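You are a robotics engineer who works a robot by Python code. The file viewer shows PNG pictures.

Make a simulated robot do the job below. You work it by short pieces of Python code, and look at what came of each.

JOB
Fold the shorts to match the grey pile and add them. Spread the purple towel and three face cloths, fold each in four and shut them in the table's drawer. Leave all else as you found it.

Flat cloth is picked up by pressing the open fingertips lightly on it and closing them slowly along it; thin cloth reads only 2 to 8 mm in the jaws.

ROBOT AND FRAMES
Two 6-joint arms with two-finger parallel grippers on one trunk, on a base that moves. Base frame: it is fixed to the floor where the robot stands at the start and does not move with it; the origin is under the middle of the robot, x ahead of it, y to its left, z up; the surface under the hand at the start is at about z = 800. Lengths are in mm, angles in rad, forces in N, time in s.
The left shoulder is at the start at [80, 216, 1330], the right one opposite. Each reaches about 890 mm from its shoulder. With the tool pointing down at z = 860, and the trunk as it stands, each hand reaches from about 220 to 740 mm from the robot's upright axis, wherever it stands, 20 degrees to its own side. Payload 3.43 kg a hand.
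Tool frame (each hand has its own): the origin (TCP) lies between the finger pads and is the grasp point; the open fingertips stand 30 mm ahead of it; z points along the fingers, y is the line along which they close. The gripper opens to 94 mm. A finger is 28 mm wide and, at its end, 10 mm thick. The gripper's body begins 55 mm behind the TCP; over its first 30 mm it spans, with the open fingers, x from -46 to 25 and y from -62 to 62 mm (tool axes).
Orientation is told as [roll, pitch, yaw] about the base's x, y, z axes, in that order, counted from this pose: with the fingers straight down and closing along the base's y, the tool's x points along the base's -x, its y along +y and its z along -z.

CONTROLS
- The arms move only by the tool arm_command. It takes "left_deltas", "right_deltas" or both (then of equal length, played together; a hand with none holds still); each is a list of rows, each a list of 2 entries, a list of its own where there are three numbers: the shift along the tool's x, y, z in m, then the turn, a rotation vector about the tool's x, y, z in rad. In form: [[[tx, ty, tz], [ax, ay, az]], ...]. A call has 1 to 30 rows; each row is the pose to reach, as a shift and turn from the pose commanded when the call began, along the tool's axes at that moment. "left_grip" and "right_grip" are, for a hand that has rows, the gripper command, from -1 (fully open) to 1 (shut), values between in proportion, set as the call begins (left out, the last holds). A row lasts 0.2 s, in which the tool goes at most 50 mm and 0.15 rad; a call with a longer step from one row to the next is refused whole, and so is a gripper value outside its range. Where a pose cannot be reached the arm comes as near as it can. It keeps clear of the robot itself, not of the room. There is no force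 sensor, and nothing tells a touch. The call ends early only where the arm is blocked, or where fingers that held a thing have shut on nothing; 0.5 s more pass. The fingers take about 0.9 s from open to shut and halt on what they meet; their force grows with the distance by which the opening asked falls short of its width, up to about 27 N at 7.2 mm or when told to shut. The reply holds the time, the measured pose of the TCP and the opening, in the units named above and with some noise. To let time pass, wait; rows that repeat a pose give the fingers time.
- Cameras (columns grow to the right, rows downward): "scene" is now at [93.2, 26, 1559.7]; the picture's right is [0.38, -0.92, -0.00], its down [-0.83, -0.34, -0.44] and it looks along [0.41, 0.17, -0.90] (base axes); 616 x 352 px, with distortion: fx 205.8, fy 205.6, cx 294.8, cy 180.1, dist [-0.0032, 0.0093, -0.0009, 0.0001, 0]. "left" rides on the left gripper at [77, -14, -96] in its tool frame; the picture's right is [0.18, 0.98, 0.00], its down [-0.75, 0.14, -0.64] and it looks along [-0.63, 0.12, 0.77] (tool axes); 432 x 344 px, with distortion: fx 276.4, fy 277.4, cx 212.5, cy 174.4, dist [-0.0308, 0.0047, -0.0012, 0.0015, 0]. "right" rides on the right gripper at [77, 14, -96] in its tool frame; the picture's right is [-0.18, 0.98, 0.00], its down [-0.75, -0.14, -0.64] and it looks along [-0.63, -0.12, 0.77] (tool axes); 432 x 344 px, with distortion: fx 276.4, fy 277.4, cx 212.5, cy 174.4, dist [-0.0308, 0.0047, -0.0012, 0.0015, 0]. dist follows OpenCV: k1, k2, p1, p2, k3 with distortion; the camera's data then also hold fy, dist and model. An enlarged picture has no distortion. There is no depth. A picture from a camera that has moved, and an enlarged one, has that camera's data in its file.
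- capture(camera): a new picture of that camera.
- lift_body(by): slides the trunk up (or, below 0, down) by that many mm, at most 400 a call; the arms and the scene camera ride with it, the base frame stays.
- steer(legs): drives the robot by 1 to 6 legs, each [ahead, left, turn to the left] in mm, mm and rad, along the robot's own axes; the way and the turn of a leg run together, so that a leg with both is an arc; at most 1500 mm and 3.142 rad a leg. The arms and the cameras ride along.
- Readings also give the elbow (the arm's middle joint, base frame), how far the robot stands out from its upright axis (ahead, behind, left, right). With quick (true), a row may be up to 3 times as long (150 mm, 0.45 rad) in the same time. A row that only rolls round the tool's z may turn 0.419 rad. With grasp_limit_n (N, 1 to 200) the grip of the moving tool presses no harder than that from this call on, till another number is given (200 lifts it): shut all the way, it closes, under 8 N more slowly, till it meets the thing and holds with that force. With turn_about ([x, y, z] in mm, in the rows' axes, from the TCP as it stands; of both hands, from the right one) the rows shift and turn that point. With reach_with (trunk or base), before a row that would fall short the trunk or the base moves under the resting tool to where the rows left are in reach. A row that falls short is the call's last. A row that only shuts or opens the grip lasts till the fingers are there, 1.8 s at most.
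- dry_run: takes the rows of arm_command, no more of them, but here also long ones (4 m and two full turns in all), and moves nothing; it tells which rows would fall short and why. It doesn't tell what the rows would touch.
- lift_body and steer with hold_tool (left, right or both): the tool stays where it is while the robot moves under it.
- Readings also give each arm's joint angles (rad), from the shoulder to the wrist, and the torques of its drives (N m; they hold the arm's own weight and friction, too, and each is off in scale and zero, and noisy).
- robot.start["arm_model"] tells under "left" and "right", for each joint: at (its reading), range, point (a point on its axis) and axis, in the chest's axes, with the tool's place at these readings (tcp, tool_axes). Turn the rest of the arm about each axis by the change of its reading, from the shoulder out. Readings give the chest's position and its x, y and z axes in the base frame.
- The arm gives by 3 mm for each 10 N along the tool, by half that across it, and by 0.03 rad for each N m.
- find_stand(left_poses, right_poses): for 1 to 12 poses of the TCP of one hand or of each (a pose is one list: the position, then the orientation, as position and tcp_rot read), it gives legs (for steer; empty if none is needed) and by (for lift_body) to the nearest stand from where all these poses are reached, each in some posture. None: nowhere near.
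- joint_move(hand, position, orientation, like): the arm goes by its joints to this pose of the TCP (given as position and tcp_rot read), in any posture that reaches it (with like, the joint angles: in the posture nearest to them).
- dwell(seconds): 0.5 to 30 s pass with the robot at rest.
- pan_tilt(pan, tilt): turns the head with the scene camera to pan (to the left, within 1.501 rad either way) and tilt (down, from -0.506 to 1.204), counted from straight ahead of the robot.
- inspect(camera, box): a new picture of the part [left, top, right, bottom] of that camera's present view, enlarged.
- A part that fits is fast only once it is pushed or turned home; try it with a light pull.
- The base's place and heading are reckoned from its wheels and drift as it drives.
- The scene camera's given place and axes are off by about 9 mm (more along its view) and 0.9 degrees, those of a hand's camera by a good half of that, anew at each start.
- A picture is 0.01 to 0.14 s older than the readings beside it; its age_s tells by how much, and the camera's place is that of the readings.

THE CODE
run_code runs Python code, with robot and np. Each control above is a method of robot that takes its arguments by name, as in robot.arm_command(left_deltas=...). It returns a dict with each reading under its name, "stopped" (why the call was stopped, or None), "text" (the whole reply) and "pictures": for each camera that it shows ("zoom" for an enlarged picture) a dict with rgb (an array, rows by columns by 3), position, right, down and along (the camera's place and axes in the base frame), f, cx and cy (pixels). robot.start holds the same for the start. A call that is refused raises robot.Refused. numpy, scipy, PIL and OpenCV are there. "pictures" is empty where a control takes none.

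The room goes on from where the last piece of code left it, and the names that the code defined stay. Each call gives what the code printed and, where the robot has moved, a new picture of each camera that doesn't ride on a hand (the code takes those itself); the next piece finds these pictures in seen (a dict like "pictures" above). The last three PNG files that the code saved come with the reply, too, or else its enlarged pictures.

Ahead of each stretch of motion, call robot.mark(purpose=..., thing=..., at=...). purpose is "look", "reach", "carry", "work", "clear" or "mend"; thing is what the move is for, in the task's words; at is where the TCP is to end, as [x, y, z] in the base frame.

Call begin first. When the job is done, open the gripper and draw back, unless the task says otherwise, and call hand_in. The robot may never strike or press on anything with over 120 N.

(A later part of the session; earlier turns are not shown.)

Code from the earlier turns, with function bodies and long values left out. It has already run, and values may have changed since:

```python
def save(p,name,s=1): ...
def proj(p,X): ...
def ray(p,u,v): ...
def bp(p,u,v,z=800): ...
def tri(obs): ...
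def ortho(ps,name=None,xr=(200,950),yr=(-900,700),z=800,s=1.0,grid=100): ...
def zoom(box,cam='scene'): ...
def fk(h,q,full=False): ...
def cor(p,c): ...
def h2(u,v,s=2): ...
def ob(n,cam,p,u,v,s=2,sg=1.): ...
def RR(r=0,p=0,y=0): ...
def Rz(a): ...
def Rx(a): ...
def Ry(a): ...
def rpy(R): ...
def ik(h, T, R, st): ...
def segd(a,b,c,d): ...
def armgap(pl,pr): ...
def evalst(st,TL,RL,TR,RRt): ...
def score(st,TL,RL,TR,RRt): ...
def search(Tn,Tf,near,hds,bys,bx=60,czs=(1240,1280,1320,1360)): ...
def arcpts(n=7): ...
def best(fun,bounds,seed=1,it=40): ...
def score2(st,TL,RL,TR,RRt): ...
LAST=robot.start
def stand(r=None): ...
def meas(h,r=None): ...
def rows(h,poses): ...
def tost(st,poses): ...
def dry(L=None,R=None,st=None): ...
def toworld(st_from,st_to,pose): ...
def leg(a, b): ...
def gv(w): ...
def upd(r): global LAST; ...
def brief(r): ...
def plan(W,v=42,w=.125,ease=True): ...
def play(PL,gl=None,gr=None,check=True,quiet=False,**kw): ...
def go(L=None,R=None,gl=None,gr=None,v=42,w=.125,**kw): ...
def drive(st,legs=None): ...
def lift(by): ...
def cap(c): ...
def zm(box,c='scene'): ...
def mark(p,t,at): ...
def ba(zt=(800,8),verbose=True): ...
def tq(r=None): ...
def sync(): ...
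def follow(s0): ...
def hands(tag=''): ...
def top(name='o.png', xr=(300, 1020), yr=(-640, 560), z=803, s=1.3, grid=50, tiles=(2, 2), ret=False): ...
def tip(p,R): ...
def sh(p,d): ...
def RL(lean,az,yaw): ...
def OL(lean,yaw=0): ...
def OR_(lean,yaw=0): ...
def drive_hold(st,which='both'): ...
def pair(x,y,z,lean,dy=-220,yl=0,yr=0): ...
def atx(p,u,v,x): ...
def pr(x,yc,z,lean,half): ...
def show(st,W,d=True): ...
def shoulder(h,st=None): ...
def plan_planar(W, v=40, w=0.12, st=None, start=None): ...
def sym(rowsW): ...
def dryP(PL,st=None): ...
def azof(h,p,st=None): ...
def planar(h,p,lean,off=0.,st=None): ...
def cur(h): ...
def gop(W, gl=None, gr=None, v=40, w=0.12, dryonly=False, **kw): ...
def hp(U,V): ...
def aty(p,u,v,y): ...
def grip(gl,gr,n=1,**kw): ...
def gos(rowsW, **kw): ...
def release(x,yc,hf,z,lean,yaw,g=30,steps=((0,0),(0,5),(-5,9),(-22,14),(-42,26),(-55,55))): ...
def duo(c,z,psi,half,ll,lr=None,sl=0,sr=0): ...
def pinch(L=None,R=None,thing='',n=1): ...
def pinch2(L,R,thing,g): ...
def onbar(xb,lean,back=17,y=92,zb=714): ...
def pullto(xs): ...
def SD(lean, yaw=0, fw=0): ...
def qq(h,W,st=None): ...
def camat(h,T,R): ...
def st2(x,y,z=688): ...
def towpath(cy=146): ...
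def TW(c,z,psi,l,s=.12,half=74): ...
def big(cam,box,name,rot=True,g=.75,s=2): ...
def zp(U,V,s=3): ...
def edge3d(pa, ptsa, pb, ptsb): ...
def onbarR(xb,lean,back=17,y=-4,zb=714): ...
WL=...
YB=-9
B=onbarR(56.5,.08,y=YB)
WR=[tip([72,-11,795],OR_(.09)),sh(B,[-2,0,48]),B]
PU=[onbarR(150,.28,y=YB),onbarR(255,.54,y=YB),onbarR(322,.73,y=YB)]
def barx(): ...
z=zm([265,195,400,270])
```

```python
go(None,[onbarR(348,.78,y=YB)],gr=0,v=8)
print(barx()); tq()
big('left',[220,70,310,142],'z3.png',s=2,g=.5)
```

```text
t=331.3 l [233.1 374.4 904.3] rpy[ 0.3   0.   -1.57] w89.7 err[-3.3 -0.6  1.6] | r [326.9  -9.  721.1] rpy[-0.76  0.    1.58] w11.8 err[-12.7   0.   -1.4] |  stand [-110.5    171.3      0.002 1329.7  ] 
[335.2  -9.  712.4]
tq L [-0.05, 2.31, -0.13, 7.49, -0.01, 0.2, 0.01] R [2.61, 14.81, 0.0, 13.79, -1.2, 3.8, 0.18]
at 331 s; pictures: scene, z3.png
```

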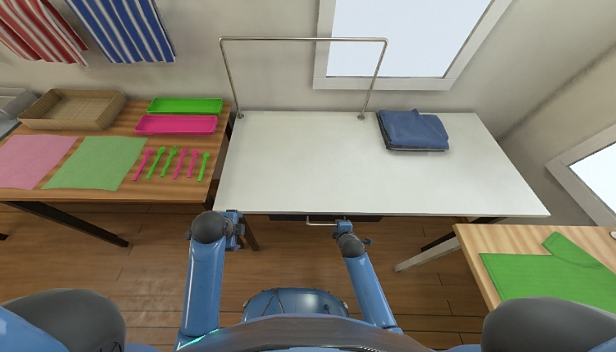

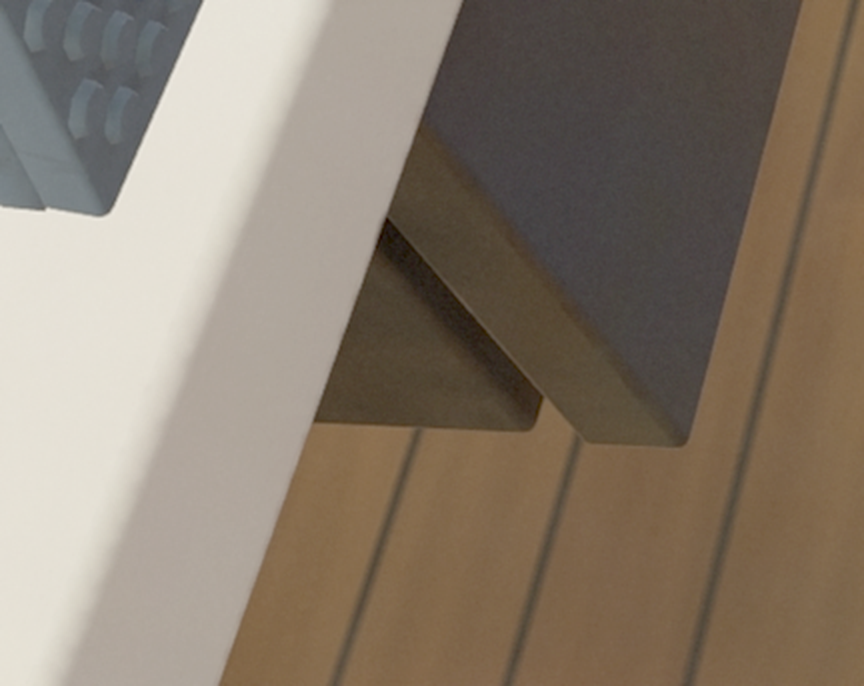

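```python
E=onbarR(335,.77,y=YB)
mark('clear','drawer',[215,-90,880])
go(None,[E],gr=32,v=14)
print(LAST['right_gripper_width'])
hands('b')
```

```text
t=332.1 l [235.7 373.9 903.6] rpy[ 0.3   0.   -1.57] w89.7 err[-0.7 -1.1  0.9] | r [326.8 -10.2 722.8] rpy[-0.77  0.    1.58] w31.8 err[ 0.2 -1.2  0.2] |  stand [-106.7    170.5      0.002 1329.7  ] 
31.8
at 332 s; pictures: scene, hb.png
```

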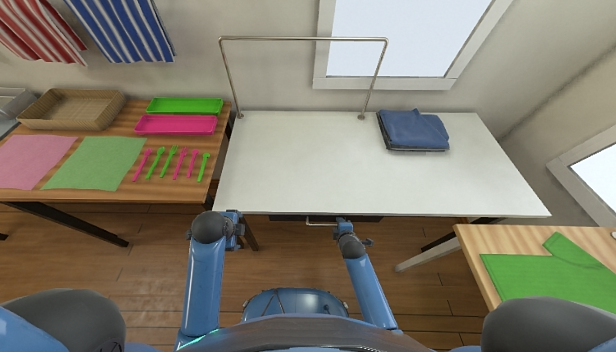

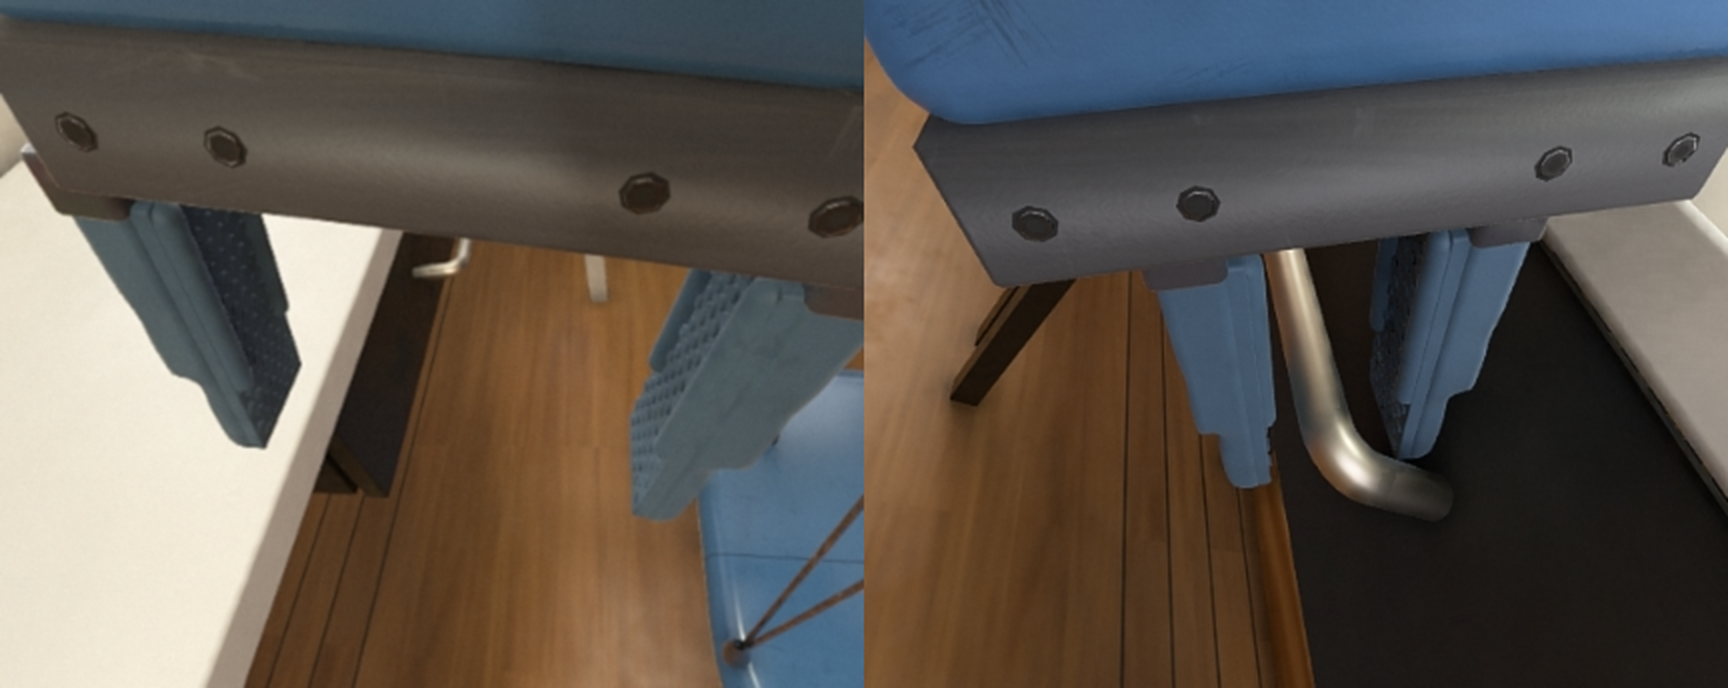

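```python
E1=(E[0]-48*E[1][:,2],E[1])
go(None,[E1],gr=32,v=30)
go(None,[tip([265,-25,810],OR_(.52)),tip([245,-40,870],OR_(.32))],gr=94,v=40)
top('o.png',xr=(280,1020),yr=(-860,560),z=803,s=1.0,tiles=(2,3))
big('scene',[365,100,465,160],'z.png',rot=False,g=.9)
qs=zm([265,195,400,270]); save(qs,'z2.png',2)
```

```text
t=333.0 l [235.9 373.8 903.4] rpy[ 0.3   0.   -1.57] w89.7 err[-0.5 -1.2  0.7] | r [292.7  -9.5 757.2] rpy[-0.77  0.    1.58] w31.8 err[-0.5 -0.5  0.1] |  stand [-106.3    170.3      0.002 1329.6  ] 
t=334.4 l [236.1 373.8 903.3] rpy[ 0.3   0.   -1.57] w89.7 err[-0.3 -1.2  0.6] | r [234.9 -40.8 897.7] rpy[-0.32 -0.01  1.58] w93.5 err[-1.  -0.8  0.2] |  stand [-106.     170.3      0.002 1329.6  ]
at 334 s; pictures: scene, o.png, z.png, z2.png
```

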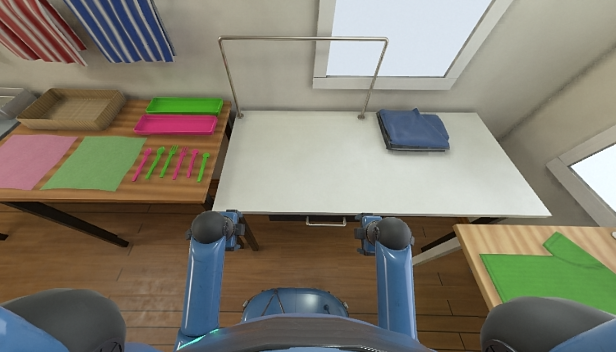

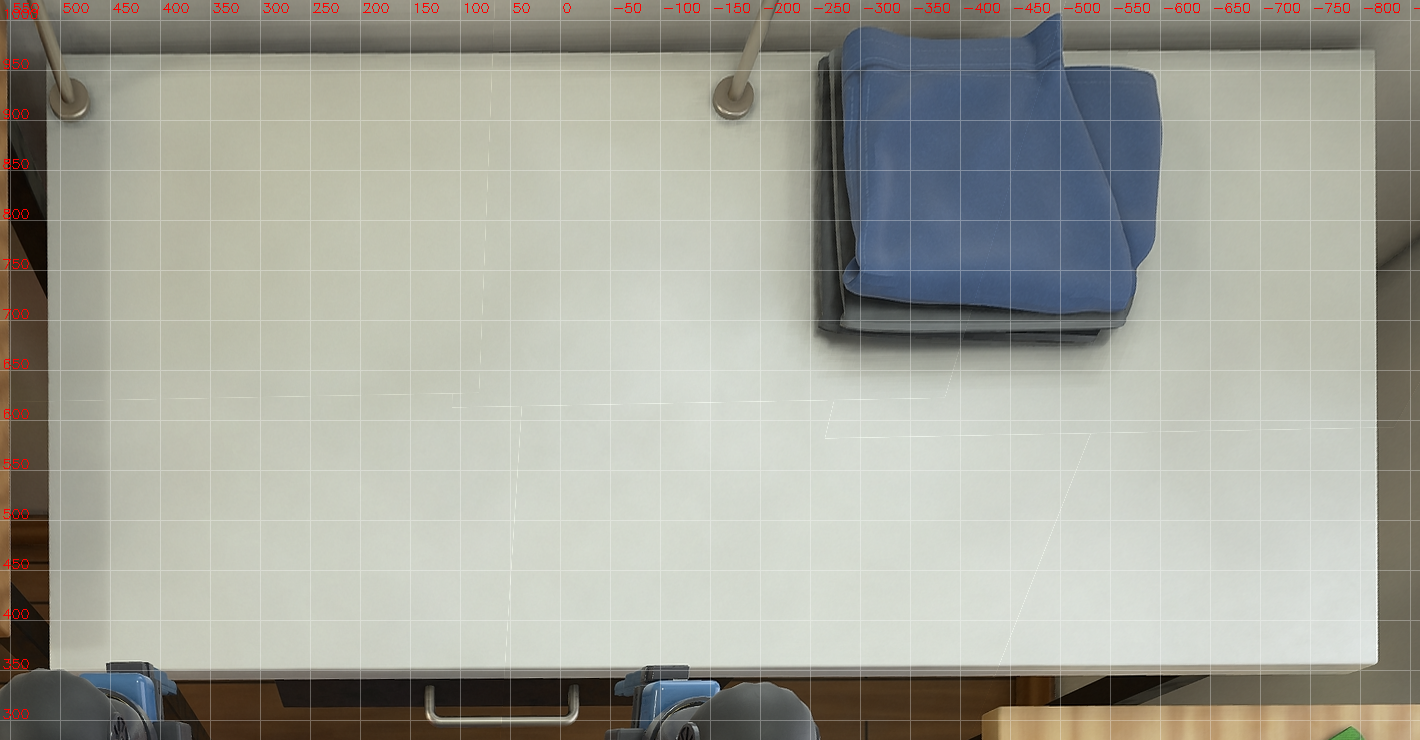

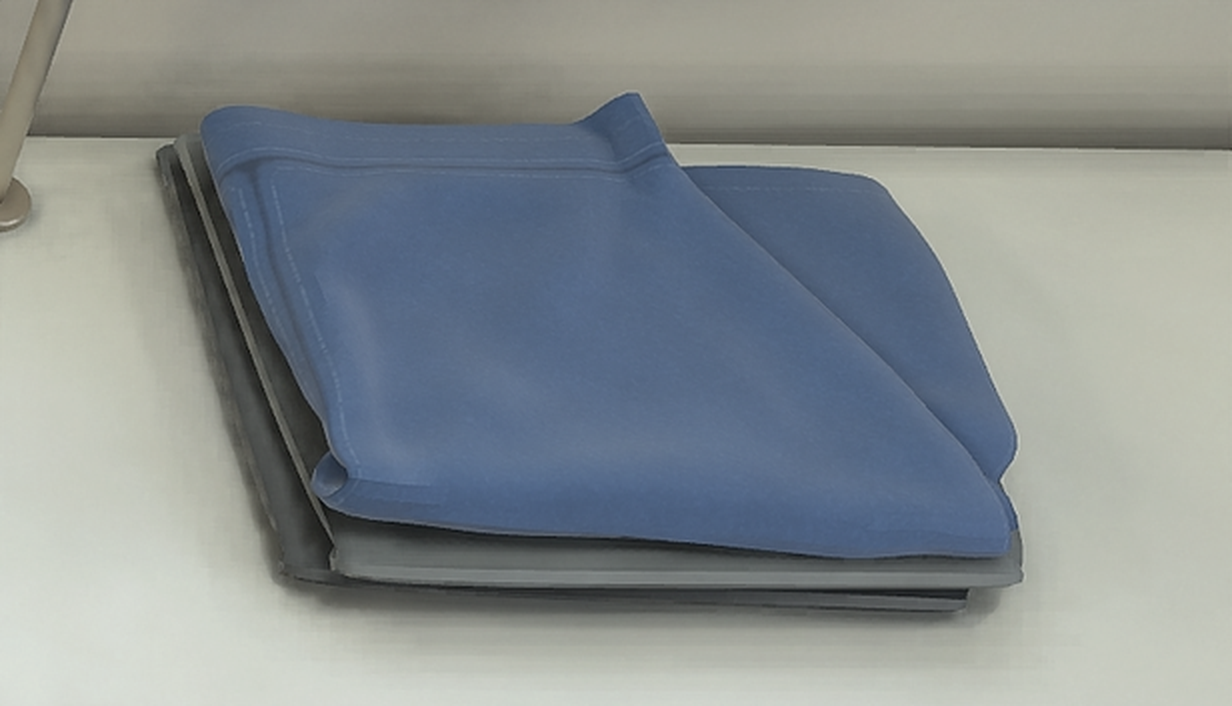

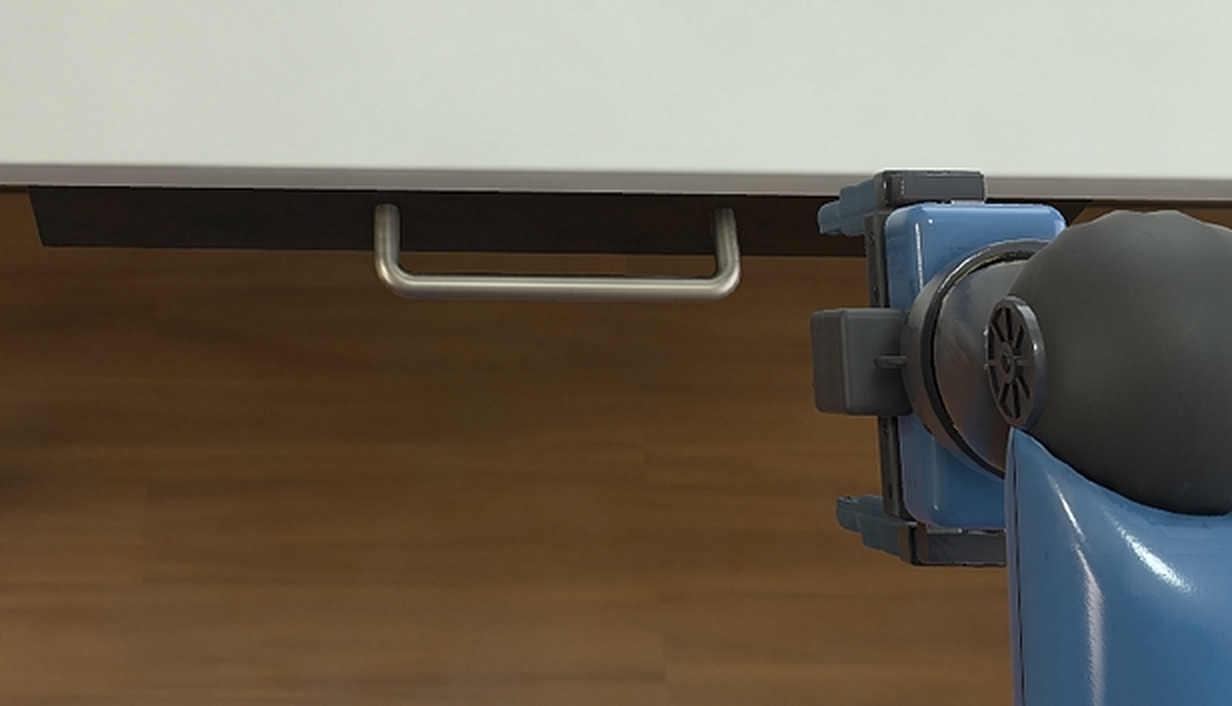

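Request:
hand_in()

```text
Handed in.
```

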